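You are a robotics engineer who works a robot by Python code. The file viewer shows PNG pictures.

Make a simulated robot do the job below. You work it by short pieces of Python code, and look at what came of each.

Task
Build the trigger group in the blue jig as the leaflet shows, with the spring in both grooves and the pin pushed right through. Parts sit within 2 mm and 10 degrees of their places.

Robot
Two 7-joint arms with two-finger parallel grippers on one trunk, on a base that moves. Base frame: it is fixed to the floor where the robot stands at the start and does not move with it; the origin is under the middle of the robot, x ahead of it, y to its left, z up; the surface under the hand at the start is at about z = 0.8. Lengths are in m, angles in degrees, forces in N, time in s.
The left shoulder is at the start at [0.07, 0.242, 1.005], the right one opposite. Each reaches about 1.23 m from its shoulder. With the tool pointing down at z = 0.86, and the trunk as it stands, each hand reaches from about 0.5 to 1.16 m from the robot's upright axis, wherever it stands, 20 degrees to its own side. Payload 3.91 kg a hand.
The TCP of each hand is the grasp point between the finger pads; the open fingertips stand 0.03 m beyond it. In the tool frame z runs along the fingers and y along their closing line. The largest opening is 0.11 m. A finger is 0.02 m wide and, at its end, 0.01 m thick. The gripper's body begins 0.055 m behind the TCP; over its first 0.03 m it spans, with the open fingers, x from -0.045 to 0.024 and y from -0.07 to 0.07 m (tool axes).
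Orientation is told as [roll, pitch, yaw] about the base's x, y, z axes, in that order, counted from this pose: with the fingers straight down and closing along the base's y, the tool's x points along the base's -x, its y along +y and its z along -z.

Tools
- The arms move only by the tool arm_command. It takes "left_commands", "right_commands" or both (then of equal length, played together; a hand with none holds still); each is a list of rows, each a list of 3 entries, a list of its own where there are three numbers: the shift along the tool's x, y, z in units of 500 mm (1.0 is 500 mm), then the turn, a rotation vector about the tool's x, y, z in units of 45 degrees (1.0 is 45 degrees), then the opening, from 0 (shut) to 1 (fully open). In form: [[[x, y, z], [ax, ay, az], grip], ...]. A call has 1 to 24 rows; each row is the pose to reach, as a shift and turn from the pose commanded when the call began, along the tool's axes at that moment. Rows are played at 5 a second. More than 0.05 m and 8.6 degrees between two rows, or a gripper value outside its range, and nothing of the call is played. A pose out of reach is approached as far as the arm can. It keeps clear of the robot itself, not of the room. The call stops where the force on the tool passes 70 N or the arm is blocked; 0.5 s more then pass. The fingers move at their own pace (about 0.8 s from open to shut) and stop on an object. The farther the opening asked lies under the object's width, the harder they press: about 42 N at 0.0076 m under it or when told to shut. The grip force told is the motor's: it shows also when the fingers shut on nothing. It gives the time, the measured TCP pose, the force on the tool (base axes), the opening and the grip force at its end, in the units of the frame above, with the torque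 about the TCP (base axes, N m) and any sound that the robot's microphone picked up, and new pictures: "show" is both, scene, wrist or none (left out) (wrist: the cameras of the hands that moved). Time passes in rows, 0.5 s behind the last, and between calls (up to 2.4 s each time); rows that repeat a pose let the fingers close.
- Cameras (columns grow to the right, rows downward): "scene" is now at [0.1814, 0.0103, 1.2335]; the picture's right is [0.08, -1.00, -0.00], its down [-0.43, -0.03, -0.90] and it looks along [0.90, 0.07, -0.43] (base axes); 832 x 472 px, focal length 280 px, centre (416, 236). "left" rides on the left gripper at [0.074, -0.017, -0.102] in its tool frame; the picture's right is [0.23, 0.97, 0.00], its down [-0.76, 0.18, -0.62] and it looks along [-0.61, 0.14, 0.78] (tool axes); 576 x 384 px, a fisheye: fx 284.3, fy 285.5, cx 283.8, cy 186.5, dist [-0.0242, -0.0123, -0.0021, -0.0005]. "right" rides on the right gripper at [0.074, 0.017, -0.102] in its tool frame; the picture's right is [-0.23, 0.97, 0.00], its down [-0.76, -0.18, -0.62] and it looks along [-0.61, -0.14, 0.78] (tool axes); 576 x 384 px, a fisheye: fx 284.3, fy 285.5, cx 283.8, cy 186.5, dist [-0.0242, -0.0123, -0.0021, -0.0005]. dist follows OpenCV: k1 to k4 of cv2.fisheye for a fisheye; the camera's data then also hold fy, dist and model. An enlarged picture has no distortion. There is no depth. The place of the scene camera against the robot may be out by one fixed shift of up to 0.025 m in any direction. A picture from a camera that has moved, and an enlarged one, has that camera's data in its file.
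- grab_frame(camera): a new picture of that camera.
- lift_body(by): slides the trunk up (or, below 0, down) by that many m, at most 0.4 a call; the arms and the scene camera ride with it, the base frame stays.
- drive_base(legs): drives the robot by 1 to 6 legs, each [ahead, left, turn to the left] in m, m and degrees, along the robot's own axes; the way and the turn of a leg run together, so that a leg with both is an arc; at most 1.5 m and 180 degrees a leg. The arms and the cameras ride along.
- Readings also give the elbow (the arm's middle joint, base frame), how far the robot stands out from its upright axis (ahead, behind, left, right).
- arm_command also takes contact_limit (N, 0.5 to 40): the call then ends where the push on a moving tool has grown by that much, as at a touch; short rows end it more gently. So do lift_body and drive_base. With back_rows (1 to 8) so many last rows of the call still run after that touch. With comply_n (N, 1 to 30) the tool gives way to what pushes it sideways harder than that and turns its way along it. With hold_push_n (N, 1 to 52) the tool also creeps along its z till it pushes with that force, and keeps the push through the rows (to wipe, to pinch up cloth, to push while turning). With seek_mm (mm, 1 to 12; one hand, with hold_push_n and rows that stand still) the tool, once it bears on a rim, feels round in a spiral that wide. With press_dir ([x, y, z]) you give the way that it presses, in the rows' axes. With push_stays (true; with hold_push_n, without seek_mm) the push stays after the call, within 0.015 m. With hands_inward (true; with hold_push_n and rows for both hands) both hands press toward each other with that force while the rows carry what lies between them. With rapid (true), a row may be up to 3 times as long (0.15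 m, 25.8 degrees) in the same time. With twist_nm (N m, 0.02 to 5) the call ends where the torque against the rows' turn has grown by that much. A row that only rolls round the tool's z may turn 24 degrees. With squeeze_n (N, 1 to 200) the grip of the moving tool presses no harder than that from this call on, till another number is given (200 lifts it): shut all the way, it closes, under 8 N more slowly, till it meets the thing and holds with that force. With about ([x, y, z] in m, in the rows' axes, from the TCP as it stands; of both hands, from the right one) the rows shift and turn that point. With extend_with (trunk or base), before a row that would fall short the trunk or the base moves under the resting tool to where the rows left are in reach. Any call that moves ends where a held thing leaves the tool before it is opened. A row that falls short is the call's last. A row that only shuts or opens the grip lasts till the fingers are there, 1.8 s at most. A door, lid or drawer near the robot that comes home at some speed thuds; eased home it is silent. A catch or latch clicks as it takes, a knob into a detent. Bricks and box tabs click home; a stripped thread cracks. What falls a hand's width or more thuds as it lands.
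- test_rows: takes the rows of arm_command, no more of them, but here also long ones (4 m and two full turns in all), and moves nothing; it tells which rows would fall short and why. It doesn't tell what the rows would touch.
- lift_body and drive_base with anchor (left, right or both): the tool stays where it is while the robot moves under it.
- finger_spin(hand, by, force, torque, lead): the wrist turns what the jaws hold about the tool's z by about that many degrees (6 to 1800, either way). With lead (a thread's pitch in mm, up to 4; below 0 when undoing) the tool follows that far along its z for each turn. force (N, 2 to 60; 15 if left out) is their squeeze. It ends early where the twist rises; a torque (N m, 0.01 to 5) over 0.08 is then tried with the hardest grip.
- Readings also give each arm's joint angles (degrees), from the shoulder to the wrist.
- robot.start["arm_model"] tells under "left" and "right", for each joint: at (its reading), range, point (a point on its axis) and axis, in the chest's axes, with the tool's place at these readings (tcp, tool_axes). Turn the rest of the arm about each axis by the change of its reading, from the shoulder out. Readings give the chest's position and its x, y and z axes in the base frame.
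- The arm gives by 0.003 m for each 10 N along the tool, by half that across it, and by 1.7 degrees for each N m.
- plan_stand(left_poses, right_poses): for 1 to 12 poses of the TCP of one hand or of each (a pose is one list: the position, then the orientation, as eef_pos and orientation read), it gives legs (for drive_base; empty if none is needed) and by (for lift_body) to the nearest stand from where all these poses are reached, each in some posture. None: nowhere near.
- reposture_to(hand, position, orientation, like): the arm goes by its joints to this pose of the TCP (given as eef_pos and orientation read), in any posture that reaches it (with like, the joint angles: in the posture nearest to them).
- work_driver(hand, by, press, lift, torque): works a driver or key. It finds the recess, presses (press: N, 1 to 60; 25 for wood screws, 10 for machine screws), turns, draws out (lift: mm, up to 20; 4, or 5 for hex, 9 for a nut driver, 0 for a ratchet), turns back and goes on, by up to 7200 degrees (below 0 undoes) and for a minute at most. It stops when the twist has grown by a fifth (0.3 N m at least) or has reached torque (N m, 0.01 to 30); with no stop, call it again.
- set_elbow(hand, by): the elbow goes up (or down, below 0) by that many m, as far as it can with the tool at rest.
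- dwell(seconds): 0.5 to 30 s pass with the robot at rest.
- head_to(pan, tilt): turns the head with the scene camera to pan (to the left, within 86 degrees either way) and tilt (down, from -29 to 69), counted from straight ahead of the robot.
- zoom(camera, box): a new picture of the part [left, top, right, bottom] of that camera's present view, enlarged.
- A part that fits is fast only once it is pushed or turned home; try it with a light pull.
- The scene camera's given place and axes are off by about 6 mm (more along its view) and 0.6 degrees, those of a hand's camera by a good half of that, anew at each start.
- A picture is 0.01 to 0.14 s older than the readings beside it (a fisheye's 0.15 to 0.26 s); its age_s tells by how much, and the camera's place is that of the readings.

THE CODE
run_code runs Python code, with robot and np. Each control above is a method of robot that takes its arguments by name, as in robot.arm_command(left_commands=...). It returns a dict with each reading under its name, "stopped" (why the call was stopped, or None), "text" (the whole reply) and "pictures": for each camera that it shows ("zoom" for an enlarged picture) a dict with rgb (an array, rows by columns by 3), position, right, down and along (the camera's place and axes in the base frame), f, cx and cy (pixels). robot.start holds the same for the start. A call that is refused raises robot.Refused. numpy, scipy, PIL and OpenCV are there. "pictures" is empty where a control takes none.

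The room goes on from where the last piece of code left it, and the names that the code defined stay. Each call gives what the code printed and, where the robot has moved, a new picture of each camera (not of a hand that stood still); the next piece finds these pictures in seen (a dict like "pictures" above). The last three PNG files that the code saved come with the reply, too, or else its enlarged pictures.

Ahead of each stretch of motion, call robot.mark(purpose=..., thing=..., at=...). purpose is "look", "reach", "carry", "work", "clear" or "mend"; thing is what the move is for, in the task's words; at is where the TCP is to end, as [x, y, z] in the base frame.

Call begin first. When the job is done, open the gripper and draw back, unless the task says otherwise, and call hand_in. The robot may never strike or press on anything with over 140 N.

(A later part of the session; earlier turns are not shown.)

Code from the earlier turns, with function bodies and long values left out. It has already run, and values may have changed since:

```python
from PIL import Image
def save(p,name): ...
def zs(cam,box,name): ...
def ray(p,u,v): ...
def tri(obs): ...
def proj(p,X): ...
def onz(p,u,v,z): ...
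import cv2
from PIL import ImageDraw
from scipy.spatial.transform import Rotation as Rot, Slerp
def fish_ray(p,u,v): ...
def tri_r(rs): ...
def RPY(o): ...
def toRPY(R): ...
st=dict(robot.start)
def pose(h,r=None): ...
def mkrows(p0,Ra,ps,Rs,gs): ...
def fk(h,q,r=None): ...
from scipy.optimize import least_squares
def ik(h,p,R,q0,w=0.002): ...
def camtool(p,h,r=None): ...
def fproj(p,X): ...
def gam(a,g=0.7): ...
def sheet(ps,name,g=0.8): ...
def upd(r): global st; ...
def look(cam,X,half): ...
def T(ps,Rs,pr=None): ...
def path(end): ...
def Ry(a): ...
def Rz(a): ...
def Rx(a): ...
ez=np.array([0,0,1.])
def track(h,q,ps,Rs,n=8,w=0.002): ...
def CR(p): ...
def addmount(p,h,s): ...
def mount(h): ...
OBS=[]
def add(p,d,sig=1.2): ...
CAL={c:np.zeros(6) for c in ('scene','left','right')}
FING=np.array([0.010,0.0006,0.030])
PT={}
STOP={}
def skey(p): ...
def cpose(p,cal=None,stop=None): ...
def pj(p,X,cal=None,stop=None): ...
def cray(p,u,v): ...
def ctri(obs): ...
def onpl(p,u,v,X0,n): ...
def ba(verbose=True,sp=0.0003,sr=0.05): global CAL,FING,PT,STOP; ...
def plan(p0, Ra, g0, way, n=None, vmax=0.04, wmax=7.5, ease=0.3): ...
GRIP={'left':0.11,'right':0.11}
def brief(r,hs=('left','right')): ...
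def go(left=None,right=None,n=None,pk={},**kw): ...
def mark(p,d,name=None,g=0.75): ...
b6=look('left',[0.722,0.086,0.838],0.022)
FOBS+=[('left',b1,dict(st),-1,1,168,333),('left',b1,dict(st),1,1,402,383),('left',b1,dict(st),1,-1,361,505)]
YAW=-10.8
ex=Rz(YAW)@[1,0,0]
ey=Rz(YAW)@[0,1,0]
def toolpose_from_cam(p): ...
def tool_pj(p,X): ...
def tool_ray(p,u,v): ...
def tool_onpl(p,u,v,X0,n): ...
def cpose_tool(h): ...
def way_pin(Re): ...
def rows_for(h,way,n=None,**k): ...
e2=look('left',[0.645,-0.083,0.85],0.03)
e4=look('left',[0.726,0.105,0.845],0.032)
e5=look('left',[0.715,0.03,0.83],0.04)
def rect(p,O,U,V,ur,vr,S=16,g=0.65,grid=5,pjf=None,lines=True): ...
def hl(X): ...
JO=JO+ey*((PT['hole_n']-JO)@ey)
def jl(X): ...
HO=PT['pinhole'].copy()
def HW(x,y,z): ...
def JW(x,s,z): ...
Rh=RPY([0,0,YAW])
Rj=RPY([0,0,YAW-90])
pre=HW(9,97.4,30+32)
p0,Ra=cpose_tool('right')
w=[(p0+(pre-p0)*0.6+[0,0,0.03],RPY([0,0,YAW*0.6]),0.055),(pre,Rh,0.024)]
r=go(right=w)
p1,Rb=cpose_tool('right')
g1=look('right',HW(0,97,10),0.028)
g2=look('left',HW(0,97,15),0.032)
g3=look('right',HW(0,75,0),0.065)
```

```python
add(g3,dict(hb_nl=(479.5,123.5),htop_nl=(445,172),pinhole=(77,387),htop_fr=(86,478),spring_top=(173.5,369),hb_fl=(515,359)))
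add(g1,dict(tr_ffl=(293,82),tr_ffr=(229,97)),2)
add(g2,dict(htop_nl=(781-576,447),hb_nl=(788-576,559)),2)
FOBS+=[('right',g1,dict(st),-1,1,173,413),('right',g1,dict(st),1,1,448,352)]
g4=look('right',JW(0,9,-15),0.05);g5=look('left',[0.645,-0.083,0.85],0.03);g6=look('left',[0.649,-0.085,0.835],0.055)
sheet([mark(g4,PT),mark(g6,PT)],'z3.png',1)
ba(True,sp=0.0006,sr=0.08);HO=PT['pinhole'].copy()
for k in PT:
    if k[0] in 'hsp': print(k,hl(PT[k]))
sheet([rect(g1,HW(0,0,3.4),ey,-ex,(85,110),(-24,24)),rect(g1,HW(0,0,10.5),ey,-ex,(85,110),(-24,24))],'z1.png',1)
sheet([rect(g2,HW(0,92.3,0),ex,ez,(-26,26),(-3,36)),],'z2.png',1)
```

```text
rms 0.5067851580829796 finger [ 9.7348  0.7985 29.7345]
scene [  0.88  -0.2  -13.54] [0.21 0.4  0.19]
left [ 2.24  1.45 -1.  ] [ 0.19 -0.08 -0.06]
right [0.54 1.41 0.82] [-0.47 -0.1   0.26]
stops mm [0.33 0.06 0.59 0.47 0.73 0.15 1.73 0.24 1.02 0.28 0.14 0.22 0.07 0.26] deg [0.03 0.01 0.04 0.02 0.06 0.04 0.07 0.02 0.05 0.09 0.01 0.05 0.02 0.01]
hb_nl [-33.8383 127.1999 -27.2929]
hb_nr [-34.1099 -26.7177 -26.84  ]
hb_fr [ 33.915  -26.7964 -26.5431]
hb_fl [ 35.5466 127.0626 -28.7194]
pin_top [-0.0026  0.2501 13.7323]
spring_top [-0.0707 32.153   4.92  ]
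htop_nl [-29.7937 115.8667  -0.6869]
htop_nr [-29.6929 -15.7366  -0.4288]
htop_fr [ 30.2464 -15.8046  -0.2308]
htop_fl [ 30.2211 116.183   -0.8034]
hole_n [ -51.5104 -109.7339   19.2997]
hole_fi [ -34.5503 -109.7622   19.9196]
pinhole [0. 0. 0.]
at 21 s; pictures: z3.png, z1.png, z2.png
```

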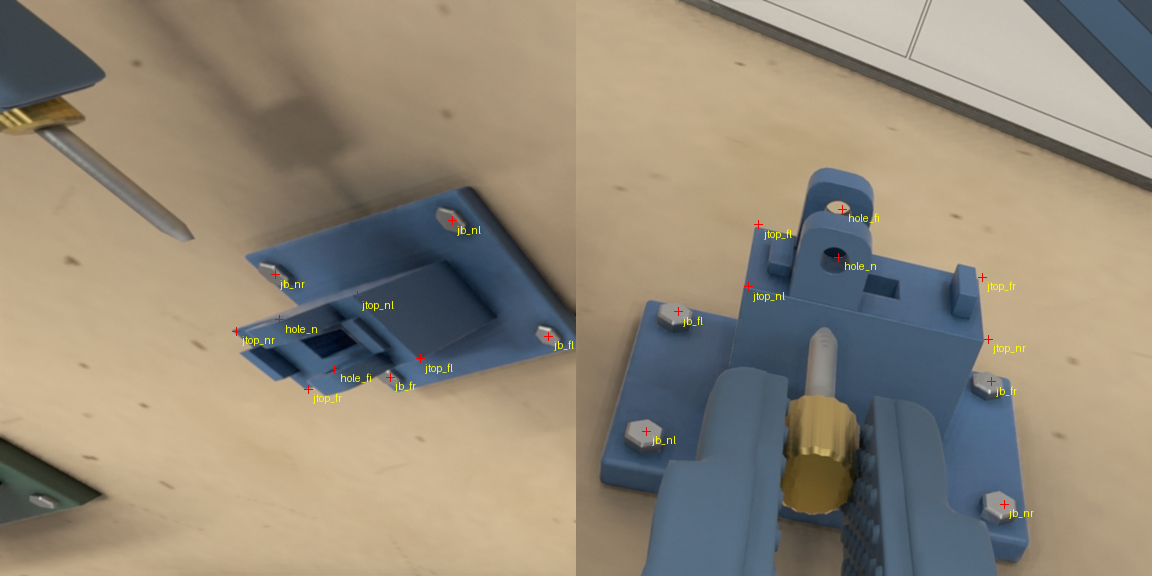

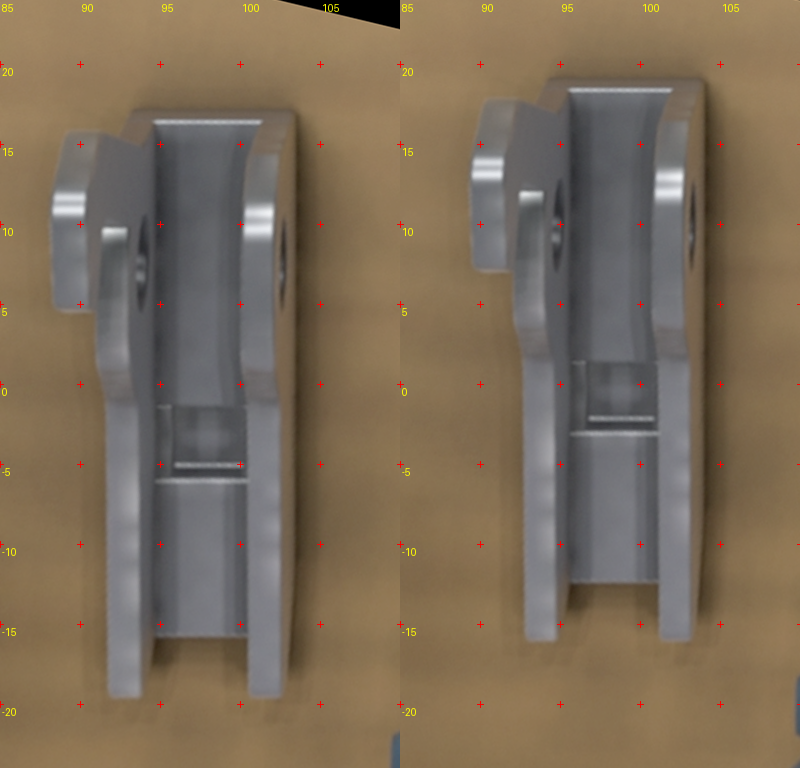

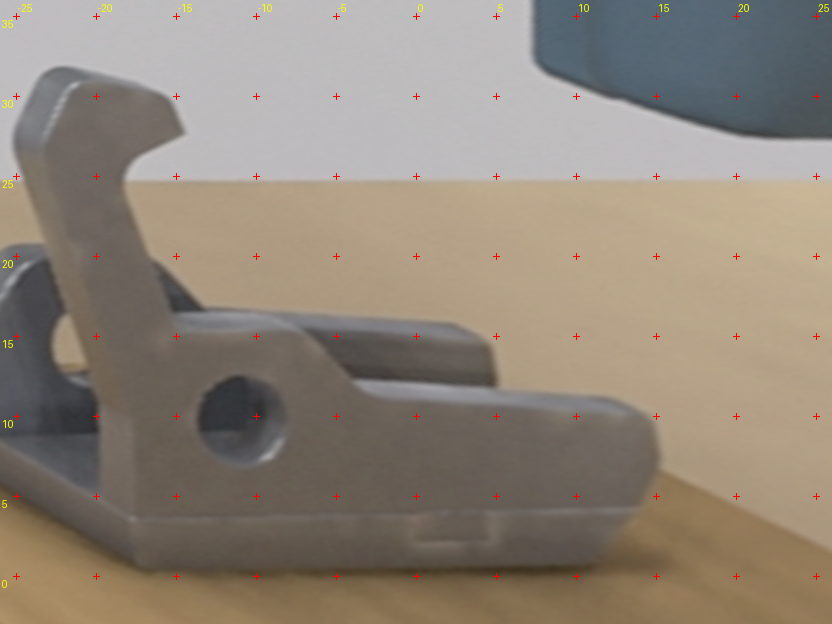

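```python
def truepose(p):
    h=p['cam'];t,R=mount(h);c=CAL[h];t=t+R@c[:3];R=R@Rot.from_rotvec(c[3:]).as_matrix()
    C,Rc=cpose(p);Rt=Rc@R.T;return C-Rt@t,Rt
pt,Rt=truepose(g1);print('true',hl(pt),toRPY(Rt),'given',hl(toolpose_from_cam(g1)[0]),'read',hl(st['right_eef_pos']))
def rel(h,dp,R_now,dR=None,g=None,n=4,hold=0,**kw):
    # shift by dp (base frame) and turn by dR (base-frame rotation) from the commanded pose
    R1=R_now if dR is None else dR@R_now
    g=GRIP[h] if g is None else g
    ps,Rs,gs=plan(np.zeros(3),R_now,GRIP[h],[(np.asarray(dp,float),R1,g)],n=n)
    ps=list(ps)+[ps[-1]]*hold;Rs=list(Rs)+[Rs[-1]]*hold;gs=list(gs)+[g]*hold
    r=upd(robot.arm_command(**{h+'_commands':mkrows(np.zeros(3),R_now,ps,Rs,gs)},**kw));GRIP[h]=g
    brief(r,[h]);return r
TG=HW(9.2,97.9,36.0)
dp=TG-pt+np.array([0,0.001,0.003]);print(dp)
r=rel('right',dp,Rt,g=0.018,n=5)
h1=look('right',HW(0,97,10),0.028);h2=look('left',HW(0,97,15),0.032);h3=look('right',HW(0,75,0),0.065)
addmount(h1,'right',st)
print('given',hl(toolpose_from_cam(h1)[0]),toRPY(toolpose_from_cam(h1)[1]),'read',hl(st['right_eef_pos']))
sheet([h1,h2],'z1.png',0.7);sheet([mark(h3,PT)],'z2.png',1)
```

```text
true [ 9.7143 99.2416 66.0032] [ -0.0259  -0.0137 -10.8268] given [ 9.4185 99.6213 66.0585] read [ 8.988  99.7403 65.6448]
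[-0.0008 -0.0002 -0.027 ]
t 23.3 stopped None
right [0.7364, 0.1191, 0.8723] [0.1, -0.1, -10.8] F [0.2, 0.2, 0.0] T [0.03, -0.02, 0.01] w 0.0181 gf 0.0 elbow [0.3732, -0.2402, 1.0745]
["right joints allow a turn about the tool's z of: [300.0, -50.0]"]
given [  6.8107 100.7446  38.3767] [  0.0837  -0.0434 -10.7218] read [  6.3262 100.3523  37.4448]
at 23 s; pictures: scene, right, z1.png, z2.png
```

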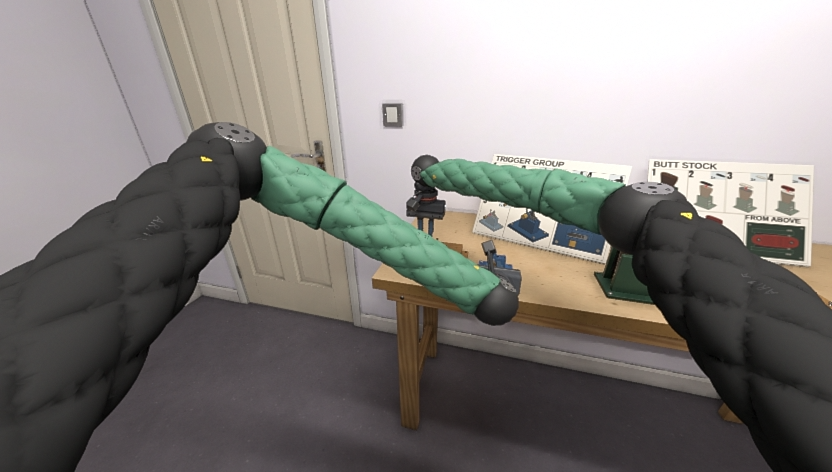

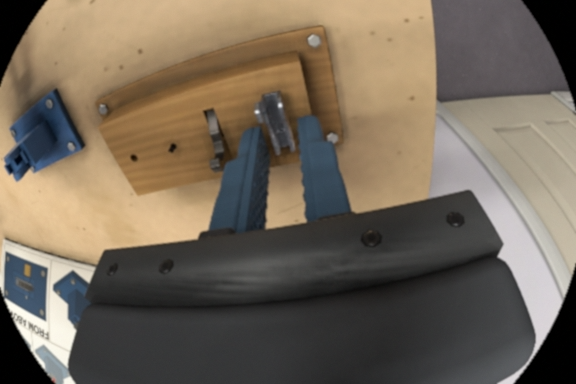

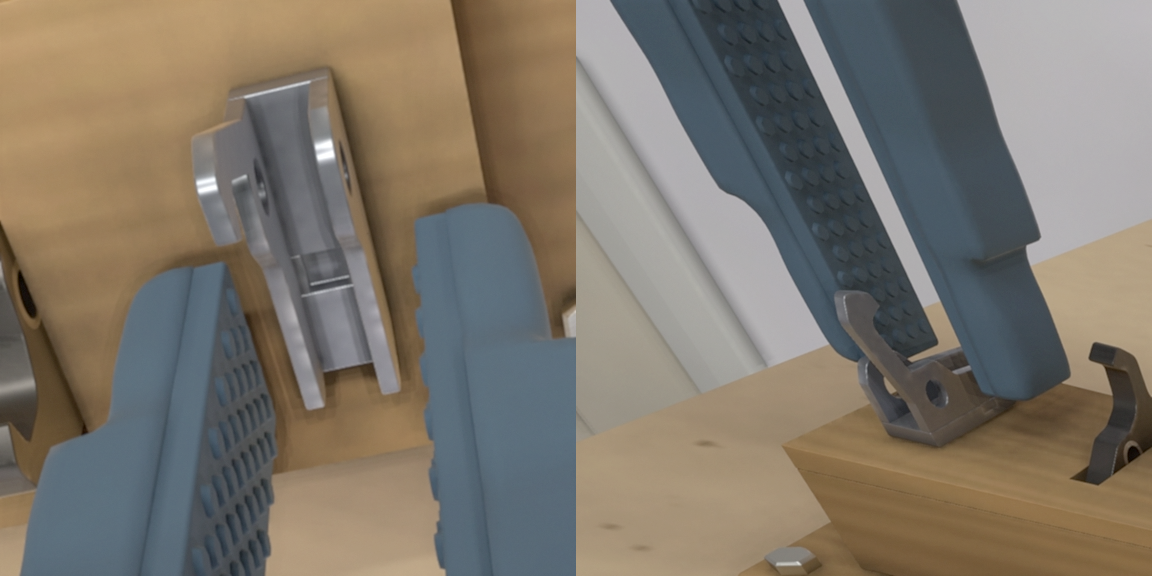

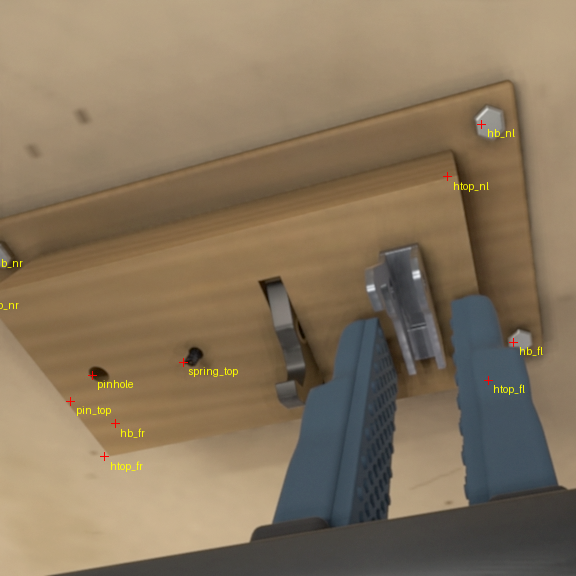

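```python
add(h3,dict(hb_nl=(490,122),htop_nl=(456.5,174.5),pinhole=(98.5,374.5),htop_fr=(110,456),spring_top=(191,360),hb_fl=(521,341)))
add(g4,dict(jb_nl=(448,219),jb_fl=(545,335),jtop_nr=(236,331)),1.5)
add(g6,dict(jb_fl=(674-576,313),jb_nl=(643-576,433.5),jb_fr=(987-576,383),jb_nr=(998-576,506),hole_n=(833.5-576,260.5),jtop_nr=(982-576,341),jtop_fl=(754-576,226),jtop_nl=(743-576,288)))
add(h1,dict(tr_ffl=(309,82),tr_ffr=(244,97)),2)
FOBS+=[('right',h1,dict(st),-1,1,223,262),('right',h1,dict(st),1,1,414,219),('right',h1,dict(st),-1,-1,276,420)]
ba(True,sp=0.0009,sr=0.08);HO=PT['pinhole'].copy()
for p in (g1,h1):
    pt,Rt=truepose(p);print('true',hl(pt),toRPY(Rt))
print(hl(PT['tr_ffl']),hl(PT['tr_ffr']),hl(PT['htop_nl']),hl(PT['htop_fl']))
sheet([rect(h1,HW(0,0,2.9),ey,-ex,(85,110),(-24,24)),rect(h1,HW(0,0,10.),ey,-ex,(85,110),(-24,24))],'z1.png',1)
tp={'_%d'%i:pt+Rt@np.array([sx*FING[0],sy*(0.009+FING[1]),FING[2]]) for i,(sx,sy) in enumerate([(1,1),(1,-1),(-1,1),(-1,-1)])}
sheet([mark(h2,{**tp,**PT})],'z2.png',1)
```

```text
rms 0.496748308270968 finger [ 9.7532  0.8148 29.7154]
scene [  0.62   0.19 -13.69] [0.23 0.4  0.22]
left [ 2.19  1.41 -1.07] [ 0.17 -0.06 -0.04]
right [0.23 1.07 1.  ] [-0.44 -0.08  0.31]
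stops mm [0.43 0.09 1.57 0.52 0.55 1.27 0.27 2.16 0.77 1.46 0.5  0.26 0.45 0.13 0.46] deg [0.02 0.01 0.04 0.02 0.04 0.04 0.03 0.04 0.01 0.03 0.08 0.01 0.04 0.03 0.01]
true [ 9.7844 99.0721 65.8534] [ -0.0012  -0.0554 -10.8466]
true [ 7.0871 98.7959 38.7476] [  0.0499  -0.0514 -10.742 ]
[-15.884  101.0799   1.7156] [-16.1937  94.5327   2.4693] [-29.7776 115.8614  -0.6236] [ 30.1944 116.1695  -0.7206]
at 23 s; pictures: z1.png, z2.png
```

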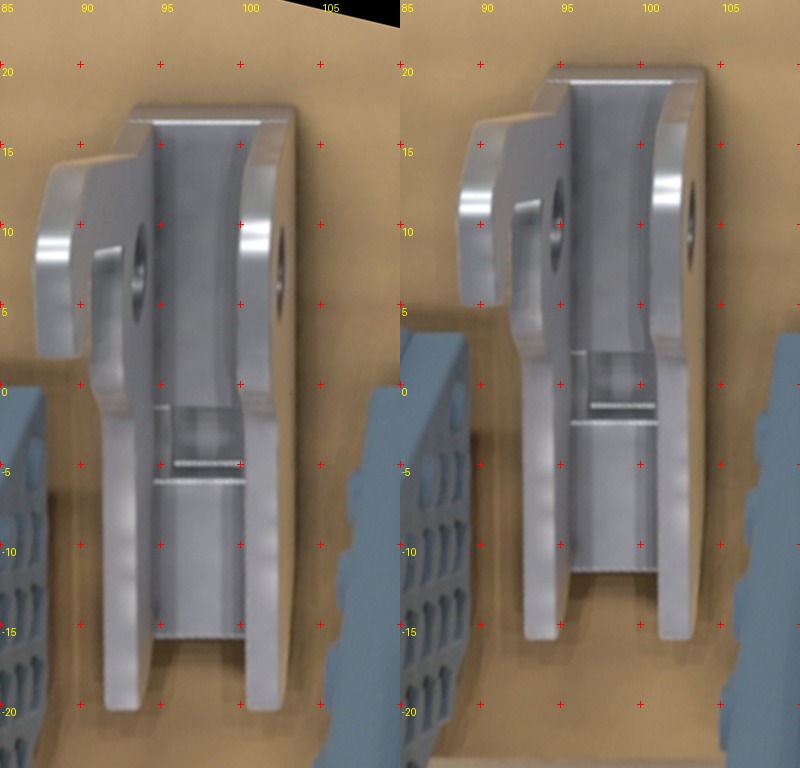

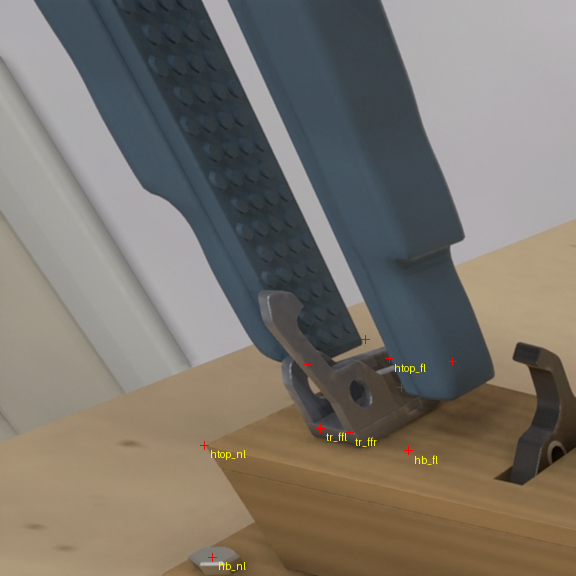

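```python
dp=(ex*2.0-ey*0.9-ez*2.1)*1e-3
rows=mkrows(np.zeros(3),Rt,[dp*0.6,dp,dp,dp],[Rt]*4,[0.018,0.018,0,0])
r=upd(robot.arm_command(right_commands=rows));GRIP['right']=0;brief(r,['right'])
i1=look('right',HW(0,97,10),0.028);i2=look('left',HW(0,97,15),0.032);i3=look('right',HW(0,75,0),0.065)
addmount(i1,'right',st)
print('given',hl(toolpose_from_cam(i1)[0]),toRPY(toolpose_from_cam(i1)[1]),'read',hl(st['right_eef_pos']))
sheet([i1,i2],'z1.png',0.7);sheet([mark(i3,PT)],'z2.png',1)
```

```text
t 24.3 stopped None
right [0.7373, 0.1159, 0.8706] [0.1, 0.0, -10.8] F [0.2, -0.1, -0.5] T [-0.02, 0.01, -0.02] w 0.0091 gf 41.5 elbow [0.3728, -0.2393, 1.074]
["right joints allow a turn about the tool's z of: [310.0, -50.0]"]
given [ 8.026  97.1391 35.7303] [  0.0539   0.0768 -10.7392] read [ 7.8295 97.0504 35.9119]
at 24 s; pictures: scene, right, z1.png, z2.png
```

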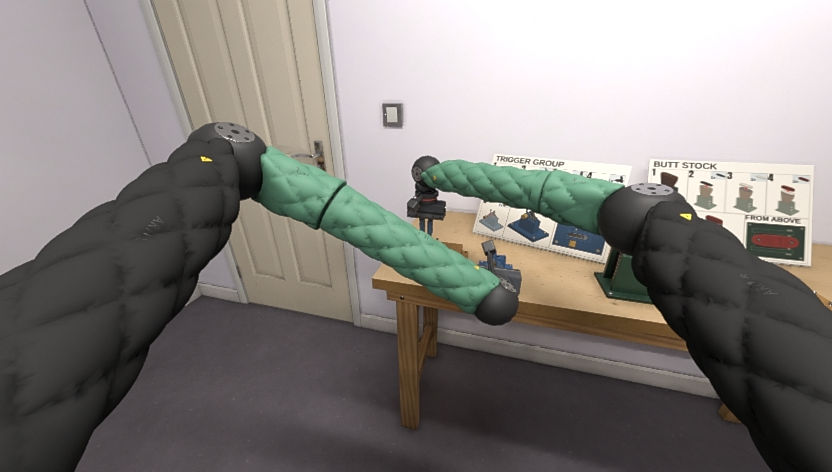

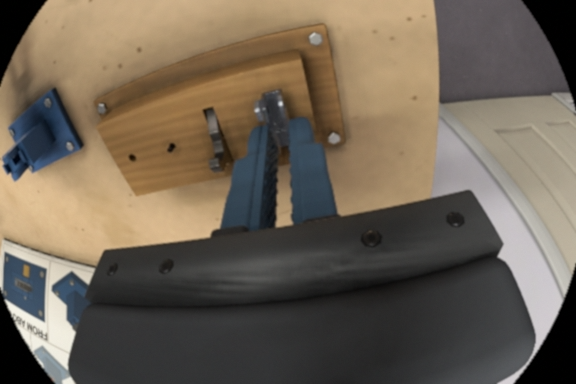

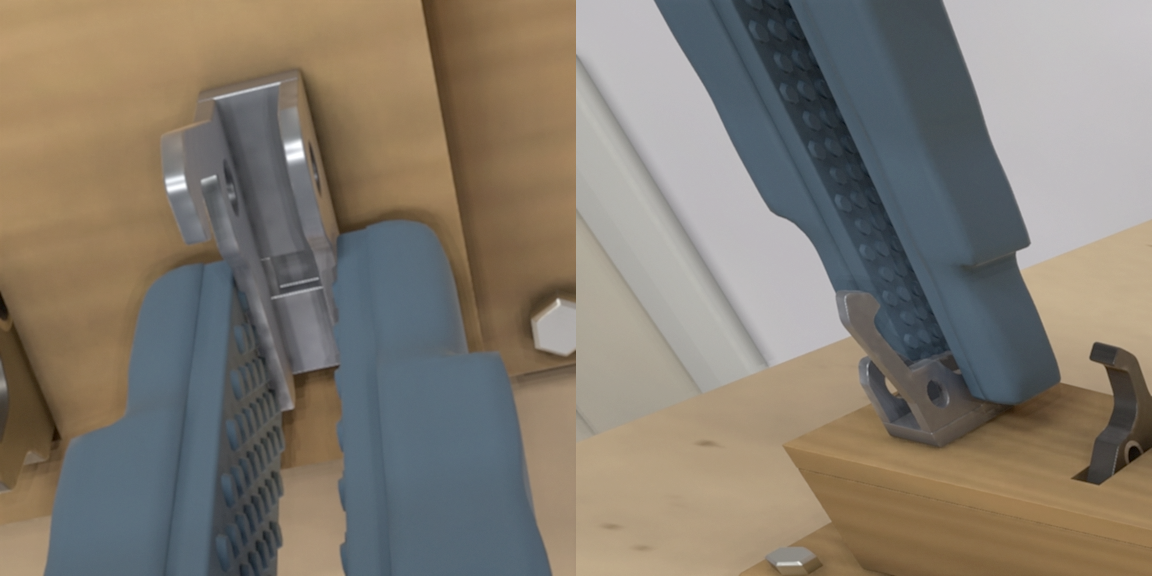

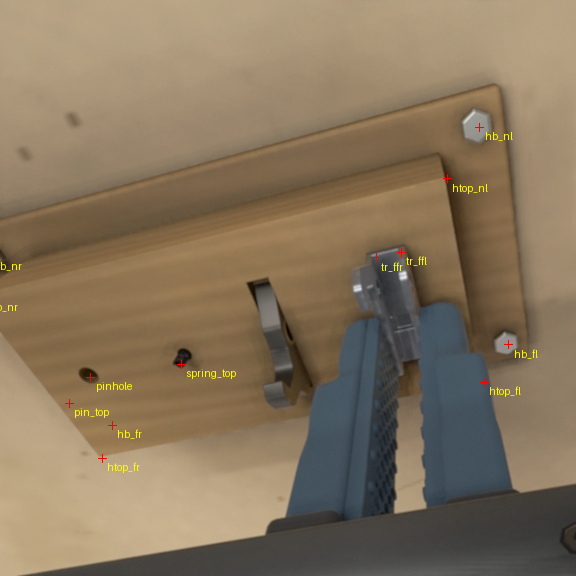

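```python
def pnp(pairs,sp=0.001,sr=0.08,keep=True):
    # pairs: list of (picture, {name:(u,v)}) of one stop
    k=skey(pairs[0][0])
    def f(x):
        r=[x/np.r_[[sp]*3,[np.radians(sr)]*3]]
        for p,d in pairs:
            r.append(((pj(p,np.array([PT[n] for n in d]),None,{skey(p):x})-np.array(list(d.values())))/1.2).ravel())
        return np.concatenate(r)
    s=least_squares(f,np.zeros(6),x_scale=1e-3,loss='soft_l1',f_scale=2)
    for p,d in pairs:
        STOP[skey(p)]=s.x
        if keep: add(p,d)
    print('pnp',np.round(s.x[:3]*1000,2),np.round(np.degrees(s.x[3:]),2),'res px',np.round(s.fun[6:]*1.2,1))
pnp([(i3,dict(hb_nl=(476,125),htop_nl=(443,177),pinhole=(88,375),htop_fr=(99,456),spring_top=(179.5,361),hb_fl=(505.5,343.5)))])
pt,Rt=truepose(i1);print('true',hl(pt),toRPY(Rt));TP_trig=(pt,Rt)
sheet([rect(i1,HW(0,0,2.9),ey,-ex,(85,110),(-24,24)),rect(i1,HW(0,0,10.),ey,-ex,(85,110),(-24,24))],'z1.png',1)
sheet([rect(i2,HW(0,92.8,0),ex,ez,(-26,26),(-3,36)),],'z2.png',1)
```

```text
pnp [ 0.9   0.66 -0.26] [-0.01  0.02 -0.02] res px [ 0.1  0.4  0.2 -0.6 -0.1 -0.1  0.7  0.2 -0.7  0.8  0.1 -0.4]
true [ 8.6007 97.9834 36.3598] [  0.059    0.0653 -10.7124]
at 24 s; pictures: z1.png, z2.png
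```

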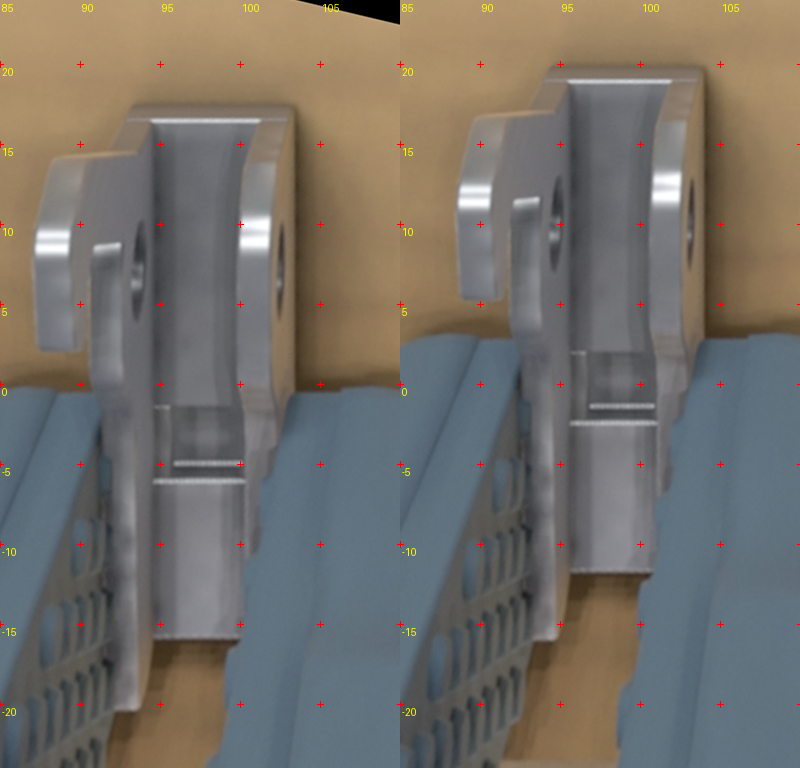

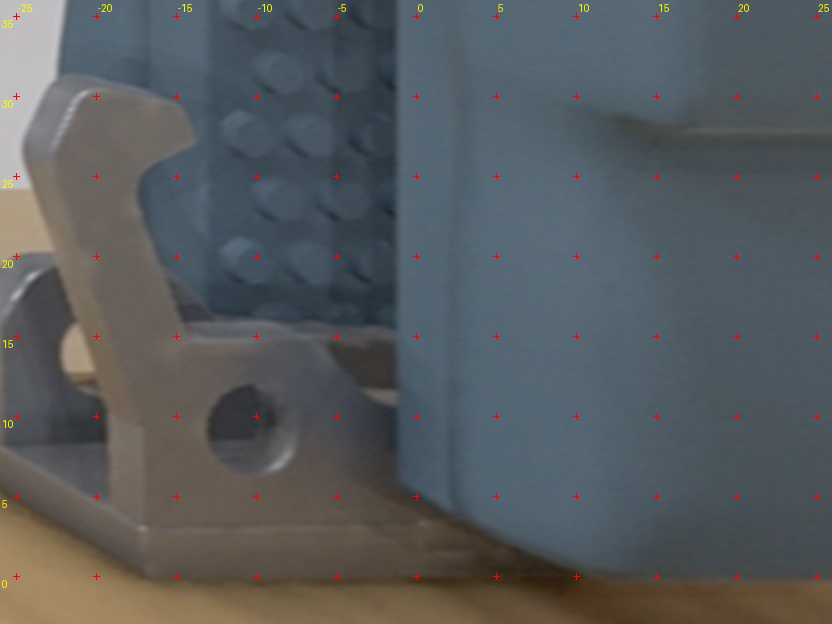

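```python
JO=(PT['jtop_nl']+PT['jtop_nr']+PT['jtop_fl']+PT['jtop_fr'])/4
JO=JO+ey*((PT['hole_n']-JO)@ey);print(JO)
def go_from(h,p0,Ra,way,n=None,pk={},**kw):
    ps,Rs,gs=plan(p0,Ra,GRIP[h],way,n,**pk)
    r=upd(robot.arm_command(**{h+'_commands':mkrows(p0,Ra,ps,Rs,gs)},**kw));GRIP[h]=way[-1][2];brief(r,[h]);return r
hov=JW(0,19,36.5+42)
ps1,Rs1,gs1=plan(pt,Rt,0,[(pt+[0,0,0.036],Rt,0)],n=5,ease=0.45)
ps1=[pt+np.array([0,0,z]) for z in (0.003,0.010,0.020,0.032)]
w=[((pt+hov)/2*[1,1,0]+[0,0,0.94],RPY([0,0,YAW-45]),0),(hov,Rj,0)]
ps2,Rs2,gs2=plan(pt+np.array([0,0,0.042]),Rt,0,w,n=17,ease=0.25)
ps=ps1+[pt+np.array([0,0,0.042])]+list(ps2);Rs=[Rt]*5+list(Rs2)
rows=mkrows(pt,Rt,ps,Rs,[0]*len(ps))
t=robot.test_rows(right_commands=rows)['text'];print(t)
robot.mark(purpose='carry',thing='trigger',at=list(map(float,JW(0,19,36.5))))
if t.startswith('every'):
    r=upd(robot.arm_command(right_commands=rows));brief(r)
    j1=look('right',JW(0,9,20),0.04);j2=look('left',JW(0,9,25),0.04);j3=look('right',JW(0,9,-15),0.06);j4=look('left',[0.649,-0.085,0.835],0.055)
    addmount(j1,'right',st)
    print('given',jl(toolpose_from_cam(j1)[0]),toRPY(toolpose_from_cam(j1)[1]))
    sheet([j1,j2],'z1.png',0.7);sheet([mark(j3,PT),mark(j4,PT)],'z2.png',1)
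```

```text
[ 0.6516 -0.0783  0.8434]
every row is in reach
t 29.8 stopped None
left [0.5584, -0.0614, 0.8605] [0.8, 78.2, 169.8] F [-0.2, 0.0, 0.3] T [-0.01, 0.0, -0.01] w 0.0113 gf 41.9 elbow [0.35, 0.4108, 1.1582]
right [0.6489, -0.0958, 0.9217] [-0.1, 0.2, -100.9] F [-0.6, -0.3, -2.0] T [-0.02, -0.02, 0.0] w 0.0091 gf 42.3 elbow [0.2814, -0.4455, 1.1232]
["right joints allow a turn about the tool's z of: [210.0, -140.0]"]
given [ -0.7566 -17.1804  77.7915] [  -0.0575    0.2382 -101.0383]
at 30 s; pictures: scene, right, z1.png, z2.png
```

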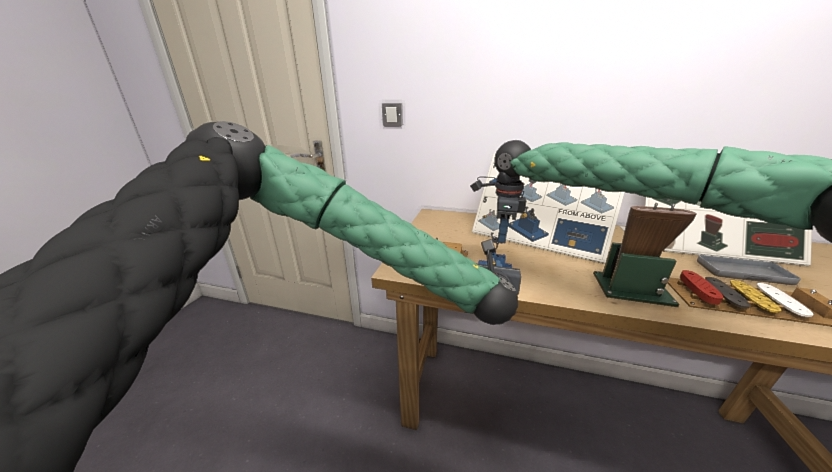

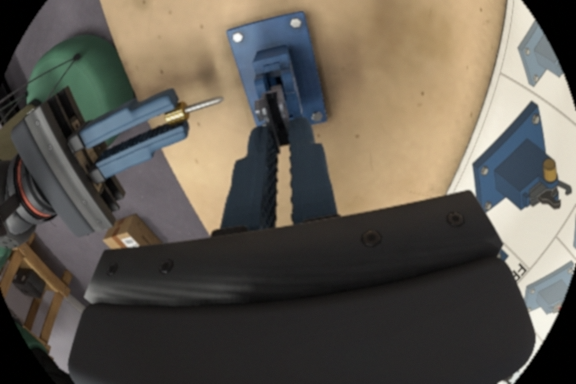

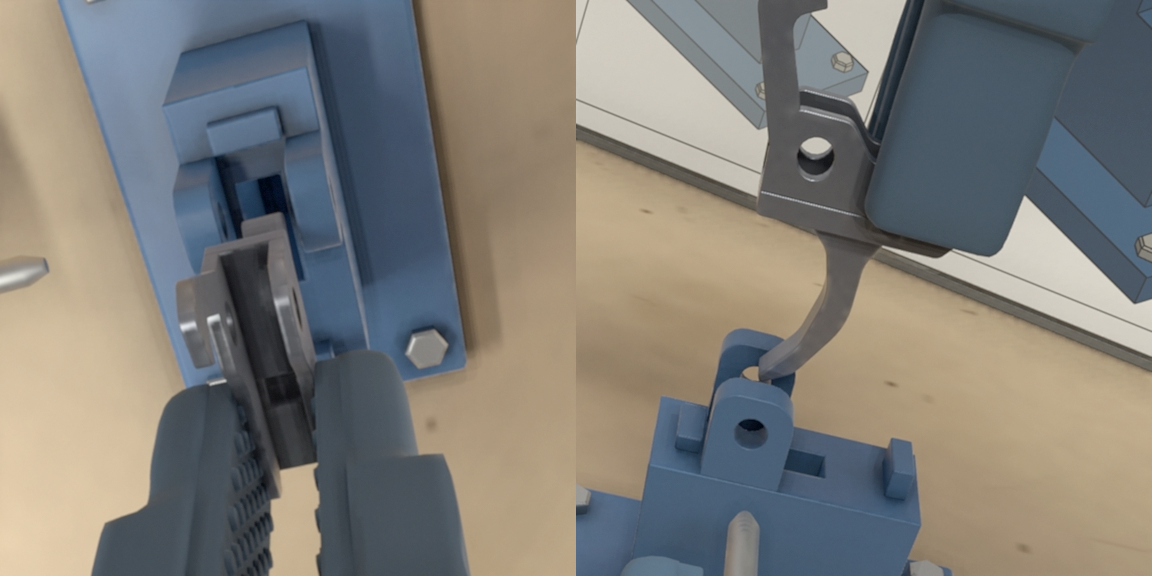

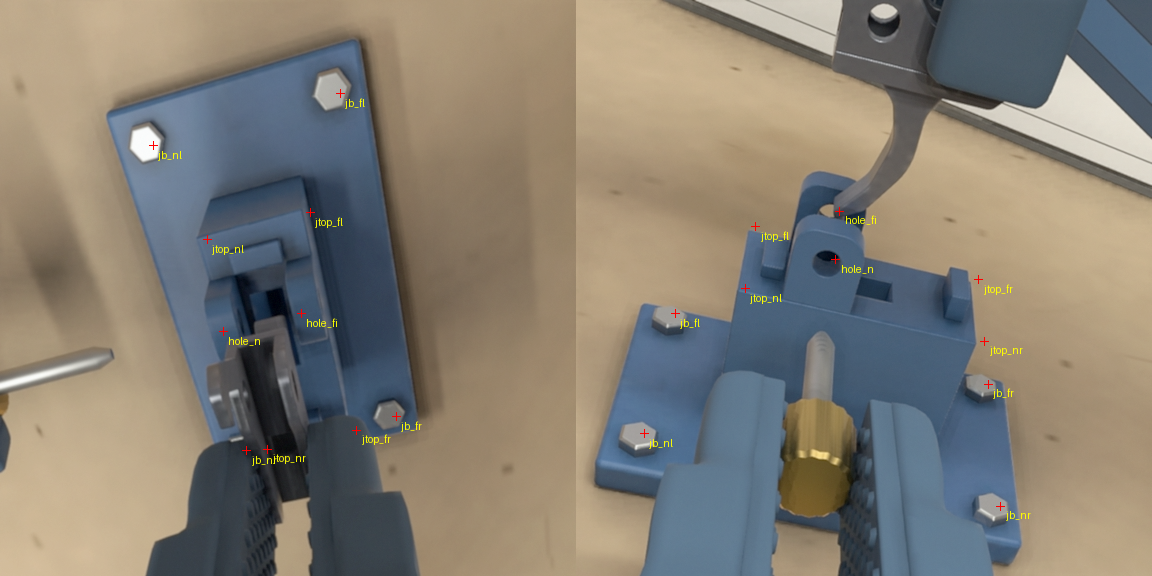

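```python
def L(d,off=576): return {k:(u-off,v) for k,(u,v) in d.items()}
add(j3,dict(jb_nl=(146,143),jb_fl=(331,90),jb_fr=(389.5,416),jtop_nl=(197,237),jtop_fl=(302,209)))
add(j1,dict(jtop_nl=(163,106),jtop_fl=(307,67),jb_fr=(427,350)))
add(j4,L(dict(jb_fl=(668,317),jb_nl=(637,437),jb_fr=(980,386),jb_nr=(991,508),hole_n=(826.5,263.5),jtop_nr=(975,343),jtop_fl=(749,230),jtop_nl=(737,292))))
add(j2,L(dict(jtop_fl=(661,397),jtop_nl=(649,465),jtop_nr=(920,524),hole_n=(751,432.5))))
OBS=[o for o in OBS if not o[1].startswith('tr_')]
PT={k:v for k,v in PT.items() if not k.startswith('tr_')}
ba(True,sp=0.001,sr=0.08);HO=PT['pinhole'].copy()
def setJO():
    global JO
    JO=(PT['jtop_nl']+PT['jtop_nr']+PT['jtop_fl']+PT['jtop_fr'])/4
    JO=JO+ey*((PT['hole_n']-JO)@ey)
setJO();print(JO)
for k in PT:
    if k[0]=='j' or k.startswith('hole'): print(k,jl(PT[k]))
pt,Rt=truepose(j1);print('true R',jl(pt),toRPY(Rt))
pl,Rl=truepose(j2);print('true L',jl(pl),toRPY(Rl))
xo=jl(pt)[0]
sheet([rect(j2,JW(xo-5,0,0),-ey,ez,(-20,38),(-2,62),S=14)],'z1.png',1)
sheet([rect(j1,JW(0,0,0),ex,ey,(-16,16),(-36,20),S=14),rect(j1,JW(0,0,14),ex,ey,(-16,16),(-36,20),S=14)],'z2.png',1)
```

```text
rms 0.5000109484204938 finger [ 9.7504  0.8203 29.7716]
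scene [  0.45   0.18 -13.17] [0.23 0.4  0.23]
left [ 2.1   1.4  -1.08] [ 0.18 -0.03 -0.03]
right [0.58 1.31 0.95] [-0.38 -0.08  0.3 ]
stops mm [0.41 0.1  1.81 0.59 0.43 1.6  0.29 2.45 0.67 0.85 1.27 1.64 1.67 0.59 0.3  0.47 0.14 0.7 ] deg [0.04 0.01 0.03 0.02 0.03 0.04 0.02 0.05 0.01 0.02 0.02 0.03 0.05 0.08 0.01 0.04 0.03 0.01]
[ 0.6515 -0.078   0.8434]
jb_nl [-22.1653  31.1999 -33.4388]
jb_nr [-22.2539 -49.0833 -33.4982]
jb_fl [ 21.9537  31.0218 -33.2938]
jb_fr [ 21.9569 -49.1221 -33.5665]
jtop_nl [-11.3286  15.8016  -0.2808]
jtop_nr [-11.0599 -33.8597  -0.0437]
jtop_fl [11.1326 15.8747  0.1563]
jtop_fr [ 11.2559 -33.837    0.1683]
hole_n [-11.6154   0.      10.4774]
hole_fi [ 5.3125 -0.0303 11.1233]
true R [  0.5576 -18.2043  77.4436] [  -0.0363    0.2316 -101.0301]
true L [-95.0648  -0.0203  17.8389] [  0.8308  78.2258 169.8346]
at 30 s; pictures: z1.png, z2.png
```

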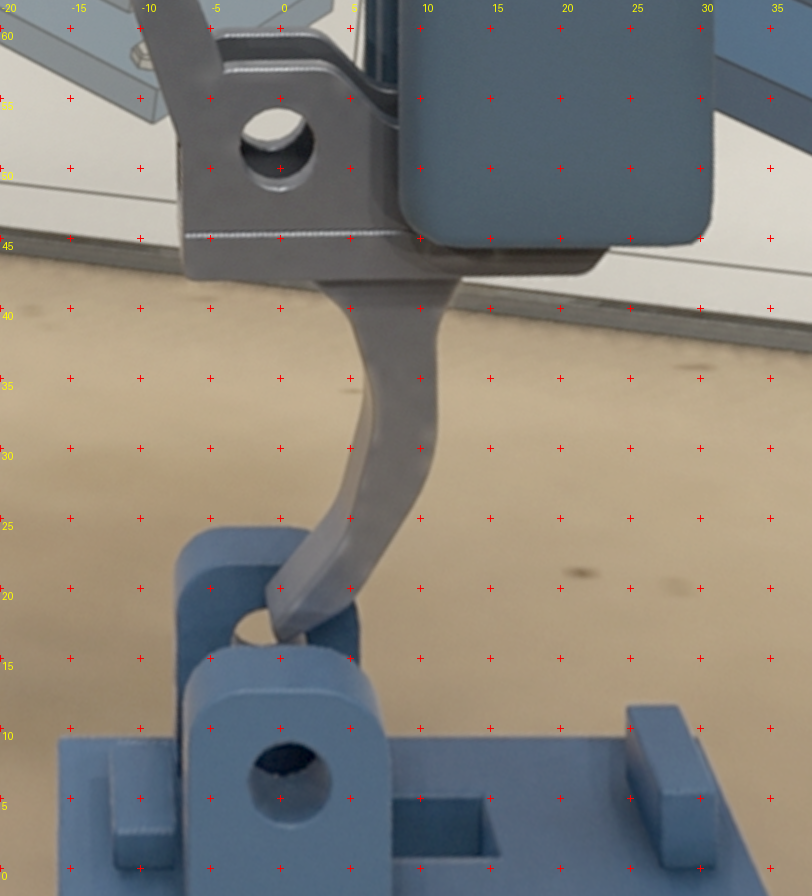

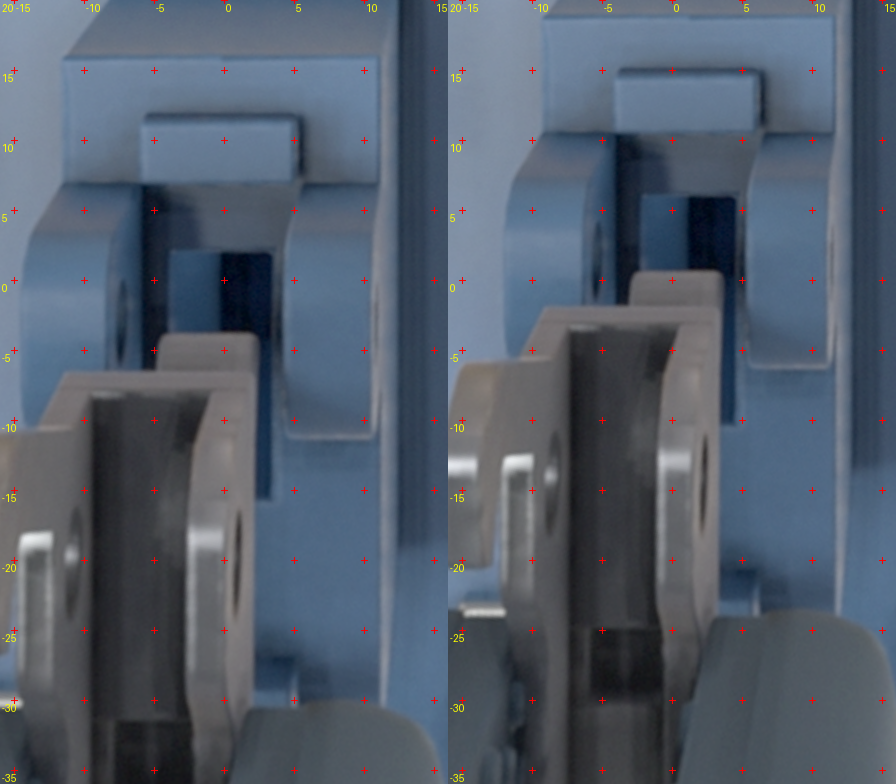

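```python
dR=Rj@Rt.T
r=rel('right',(-ex*0.8-ey*0.4-ez*14)*1e-3,Rt,dR=Rz(0.2),n=4)
def views(tag,zc=15,half=0.032):
    a=look('right',JW(0,5,zc-8),half);b=look('left',JW(0,9,zc),half+0.004)
    return a,b
def crosspts(p,names): return {k:tuple(np.round(pj(p,PT[k]),1)) for k in names}
k1=look('right',JW(0,5,-5),0.045);k2=look('left',JW(0,9,12),0.04)
addmount(k1,'right',st)
print('given',jl(toolpose_from_cam(k1)[0]),toRPY(toolpose_from_cam(k1)[1]))
sheet([mark(k1,PT),mark(k2,PT)],'z1.png',1)
```

```text
t 30.9 stopped None
right [0.6486, -0.097, 0.9074] [-0.1, 0.2, -100.9] F [0.4, 0.6, 0.4] T [0.01, -0.02, 0.0] w 0.0091 gf 42.1 elbow [0.2819, -0.4508, 1.1178]
["right joints allow a turn about the tool's z of: [210.0, -140.0]"]
given [  0.1422 -19.5963  63.7148] [  -0.0998    0.1624 -101.0547]
at 31 s; pictures: scene, right, z1.png
```

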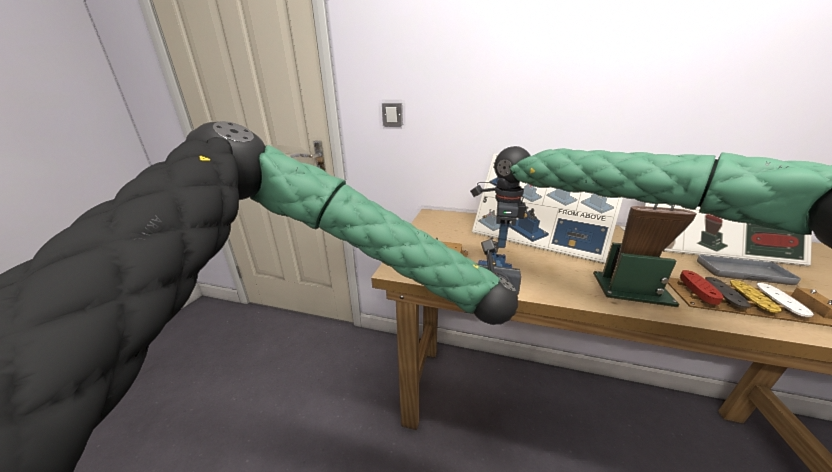

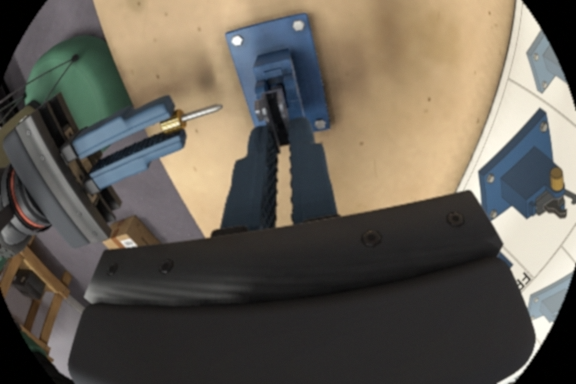

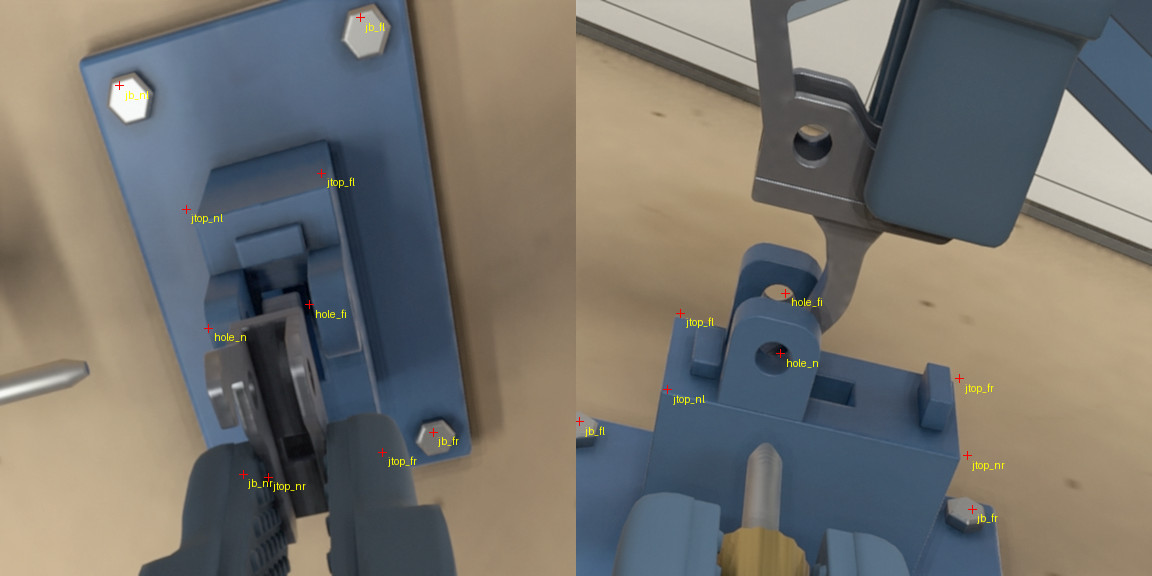

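```python
def gray(p): return cv2.GaussianBlur(gam(p['rgb'],0.7).astype('float32'),(0,0),0.8)
def match(p,ref,X,n=ez,hw=20,sr=26):
    u0,v0=pj(p,X);H_,W_=p['rgb'].shape[:2]
    ui,vi=int(round(u0)),int(round(v0))
    uu,vv=np.meshgrid(np.arange(ui-hw,ui+hw+1),np.arange(vi-hw,vi+hw+1))
    C,R=cpose(p);d=np.stack([(uu-p['cx'])/p['f'],(vv-p['cy'])/p['f'],np.ones_like(uu)],-1)@R.T
    Y=C+d*(((X-C)@n)/(d@n))[...,None];m=pj(ref,Y).astype('float32')
    if m.min()<0 or m[...,0].max()>ref['rgb'].shape[1]-1 or m[...,1].max()>ref['rgb'].shape[0]-1: return None
    T_=cv2.remap(gray(ref),m[...,0],m[...,1],cv2.INTER_LINEAR)
    x0,y0=max(0,ui-hw-sr),max(0,vi-hw-sr);x1,y1=min(W_,ui+hw+sr+1),min(H_,vi+hw+sr+1)
    if x1-x0<2*hw+4 or y1-y0<2*hw+4: return None
    c=cv2.matchTemplate(gray(p)[y0:y1,x0:x1],T_,cv2.TM_CCOEFF_NORMED)
    j,i=np.unravel_index(c.argmax(),c.shape)
    if j in (0,c.shape[0]-1) or i in (0,c.shape[1]-1): return None
    sub=lambda a,b,c_:(a-c_)/(2*(a-2*b+c_))
    return np.array([u0+x0+i+hw-ui+sub(*c[j,i-1:i+2]),v0+y0+j+hw-vi+sub(*c[j-1:j+2,i])]),float(c[j,i])
def auto(p,refs,feats,thr=0.8,sp=0.0012,sr=0.08,also=()):
    # feats: list of (X,normal)
    k=skey(p);STOP[k]=np.zeros(6)
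    for it,srch in enumerate((30,8)):
        M=[]
        for q in (p,)+tuple(also):
          for X,n in feats:
            best=None
            for ref in refs:
                m=match(q,ref,X,n,sr=srch)
                if m and (best is None or m[1]>best[1]): best=m
            if best and best[1]>thr: M.append((q,X,best[0],best[1]))
        def f(x): return np.concatenate([x/np.r_[[sp]*3,[np.radians(sr)]*3]]+[(pj(q,X,None,{k:x})-uv)/0.8 for q,X,uv,_ in M])
        s=least_squares(f,STOP[k],x_scale=1e-3,loss='cauchy' if it else 'soft_l1',f_scale=1.5);STOP[k]=s.x
    e=np.linalg.norm(s.fun[6:].reshape(-1,2),axis=1)*0.8
    print('auto',p['cam'],len(M),'pts; corr',np.round(s.x[:3]*1000,2),np.round(np.degrees(s.x[3:]),2),'res',np.round(e,1))
    return truepose(p)
FJR=[(PT[k],ez) for k in ('jb_nl','jb_fl','jb_fr','jb_nr','jtop_nl','jtop_fl')]+[(JW(*a),ez) for a in [(-5.6,-11.9,2.8),(5.3,-11.9,2.8),(-11.3,-15.8,-30),(11.1,-15.8,-30),(-29,-38,-37),(29,-38,-37),(29,56,-37)]]
FJL=[(PT[k],ez) for k in ('jb_nl','jb_fl','jb_fr','jb_nr','jtop_nl','jtop_fl','jtop_nr')]+[(PT['hole_n'],-ex),(JW(-5.3,-11.9,2.8),ez),(JW(-5.3,31,3),-ex),(JW(5.3,31,5.4),ez),(JW(-11,7,0),ez),(JW(-11,-7,0),ez)]
pt,Rt=auto(k1,[j1,j3],FJR);print('R',jl(pt),toRPY(Rt))
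pl,Rl=auto(k2,[j2,j4],FJL);print('L',jl(pl),toRPY(Rl))
xo=jl(pt)[0]
sheet([rect(k2,JW(xo-5,0,0),-ey,ez,(-20,38),(-2,48),S=14)],'z1.png',1)
sheet([rect(k1,JW(0,0,0),ex,ey,(-16,16),(-36,20),S=14),rect(k1,JW(0,0,31),ex,ey,(-16,16),(-36,20),S=14)],'z2.png',1)
```

```text
auto right 11 pts; corr [-1.07 -0.6  -2.83] [ 0.04  0.01 -0.04] res [0.1 0.3 0.2 0.2 0.3 0.2 0.5 0.2 0.  0.  0.4]
R [ -0.3325 -17.1196  65.5087] [  -0.1015    0.2023 -101.0174]
auto left 10 pts; corr [ 1.07 -0.22 -1.03] [ 0.01  0.02 -0.  ] res [0.1 0.1 0.1 0.3 0.2 0.1 0.3 0.1 0.2 0.2]
L [-94.864    0.05    17.7606] [  0.7868  78.2064 169.8195]
at 31 s; pictures: z1.png, z2.png
```

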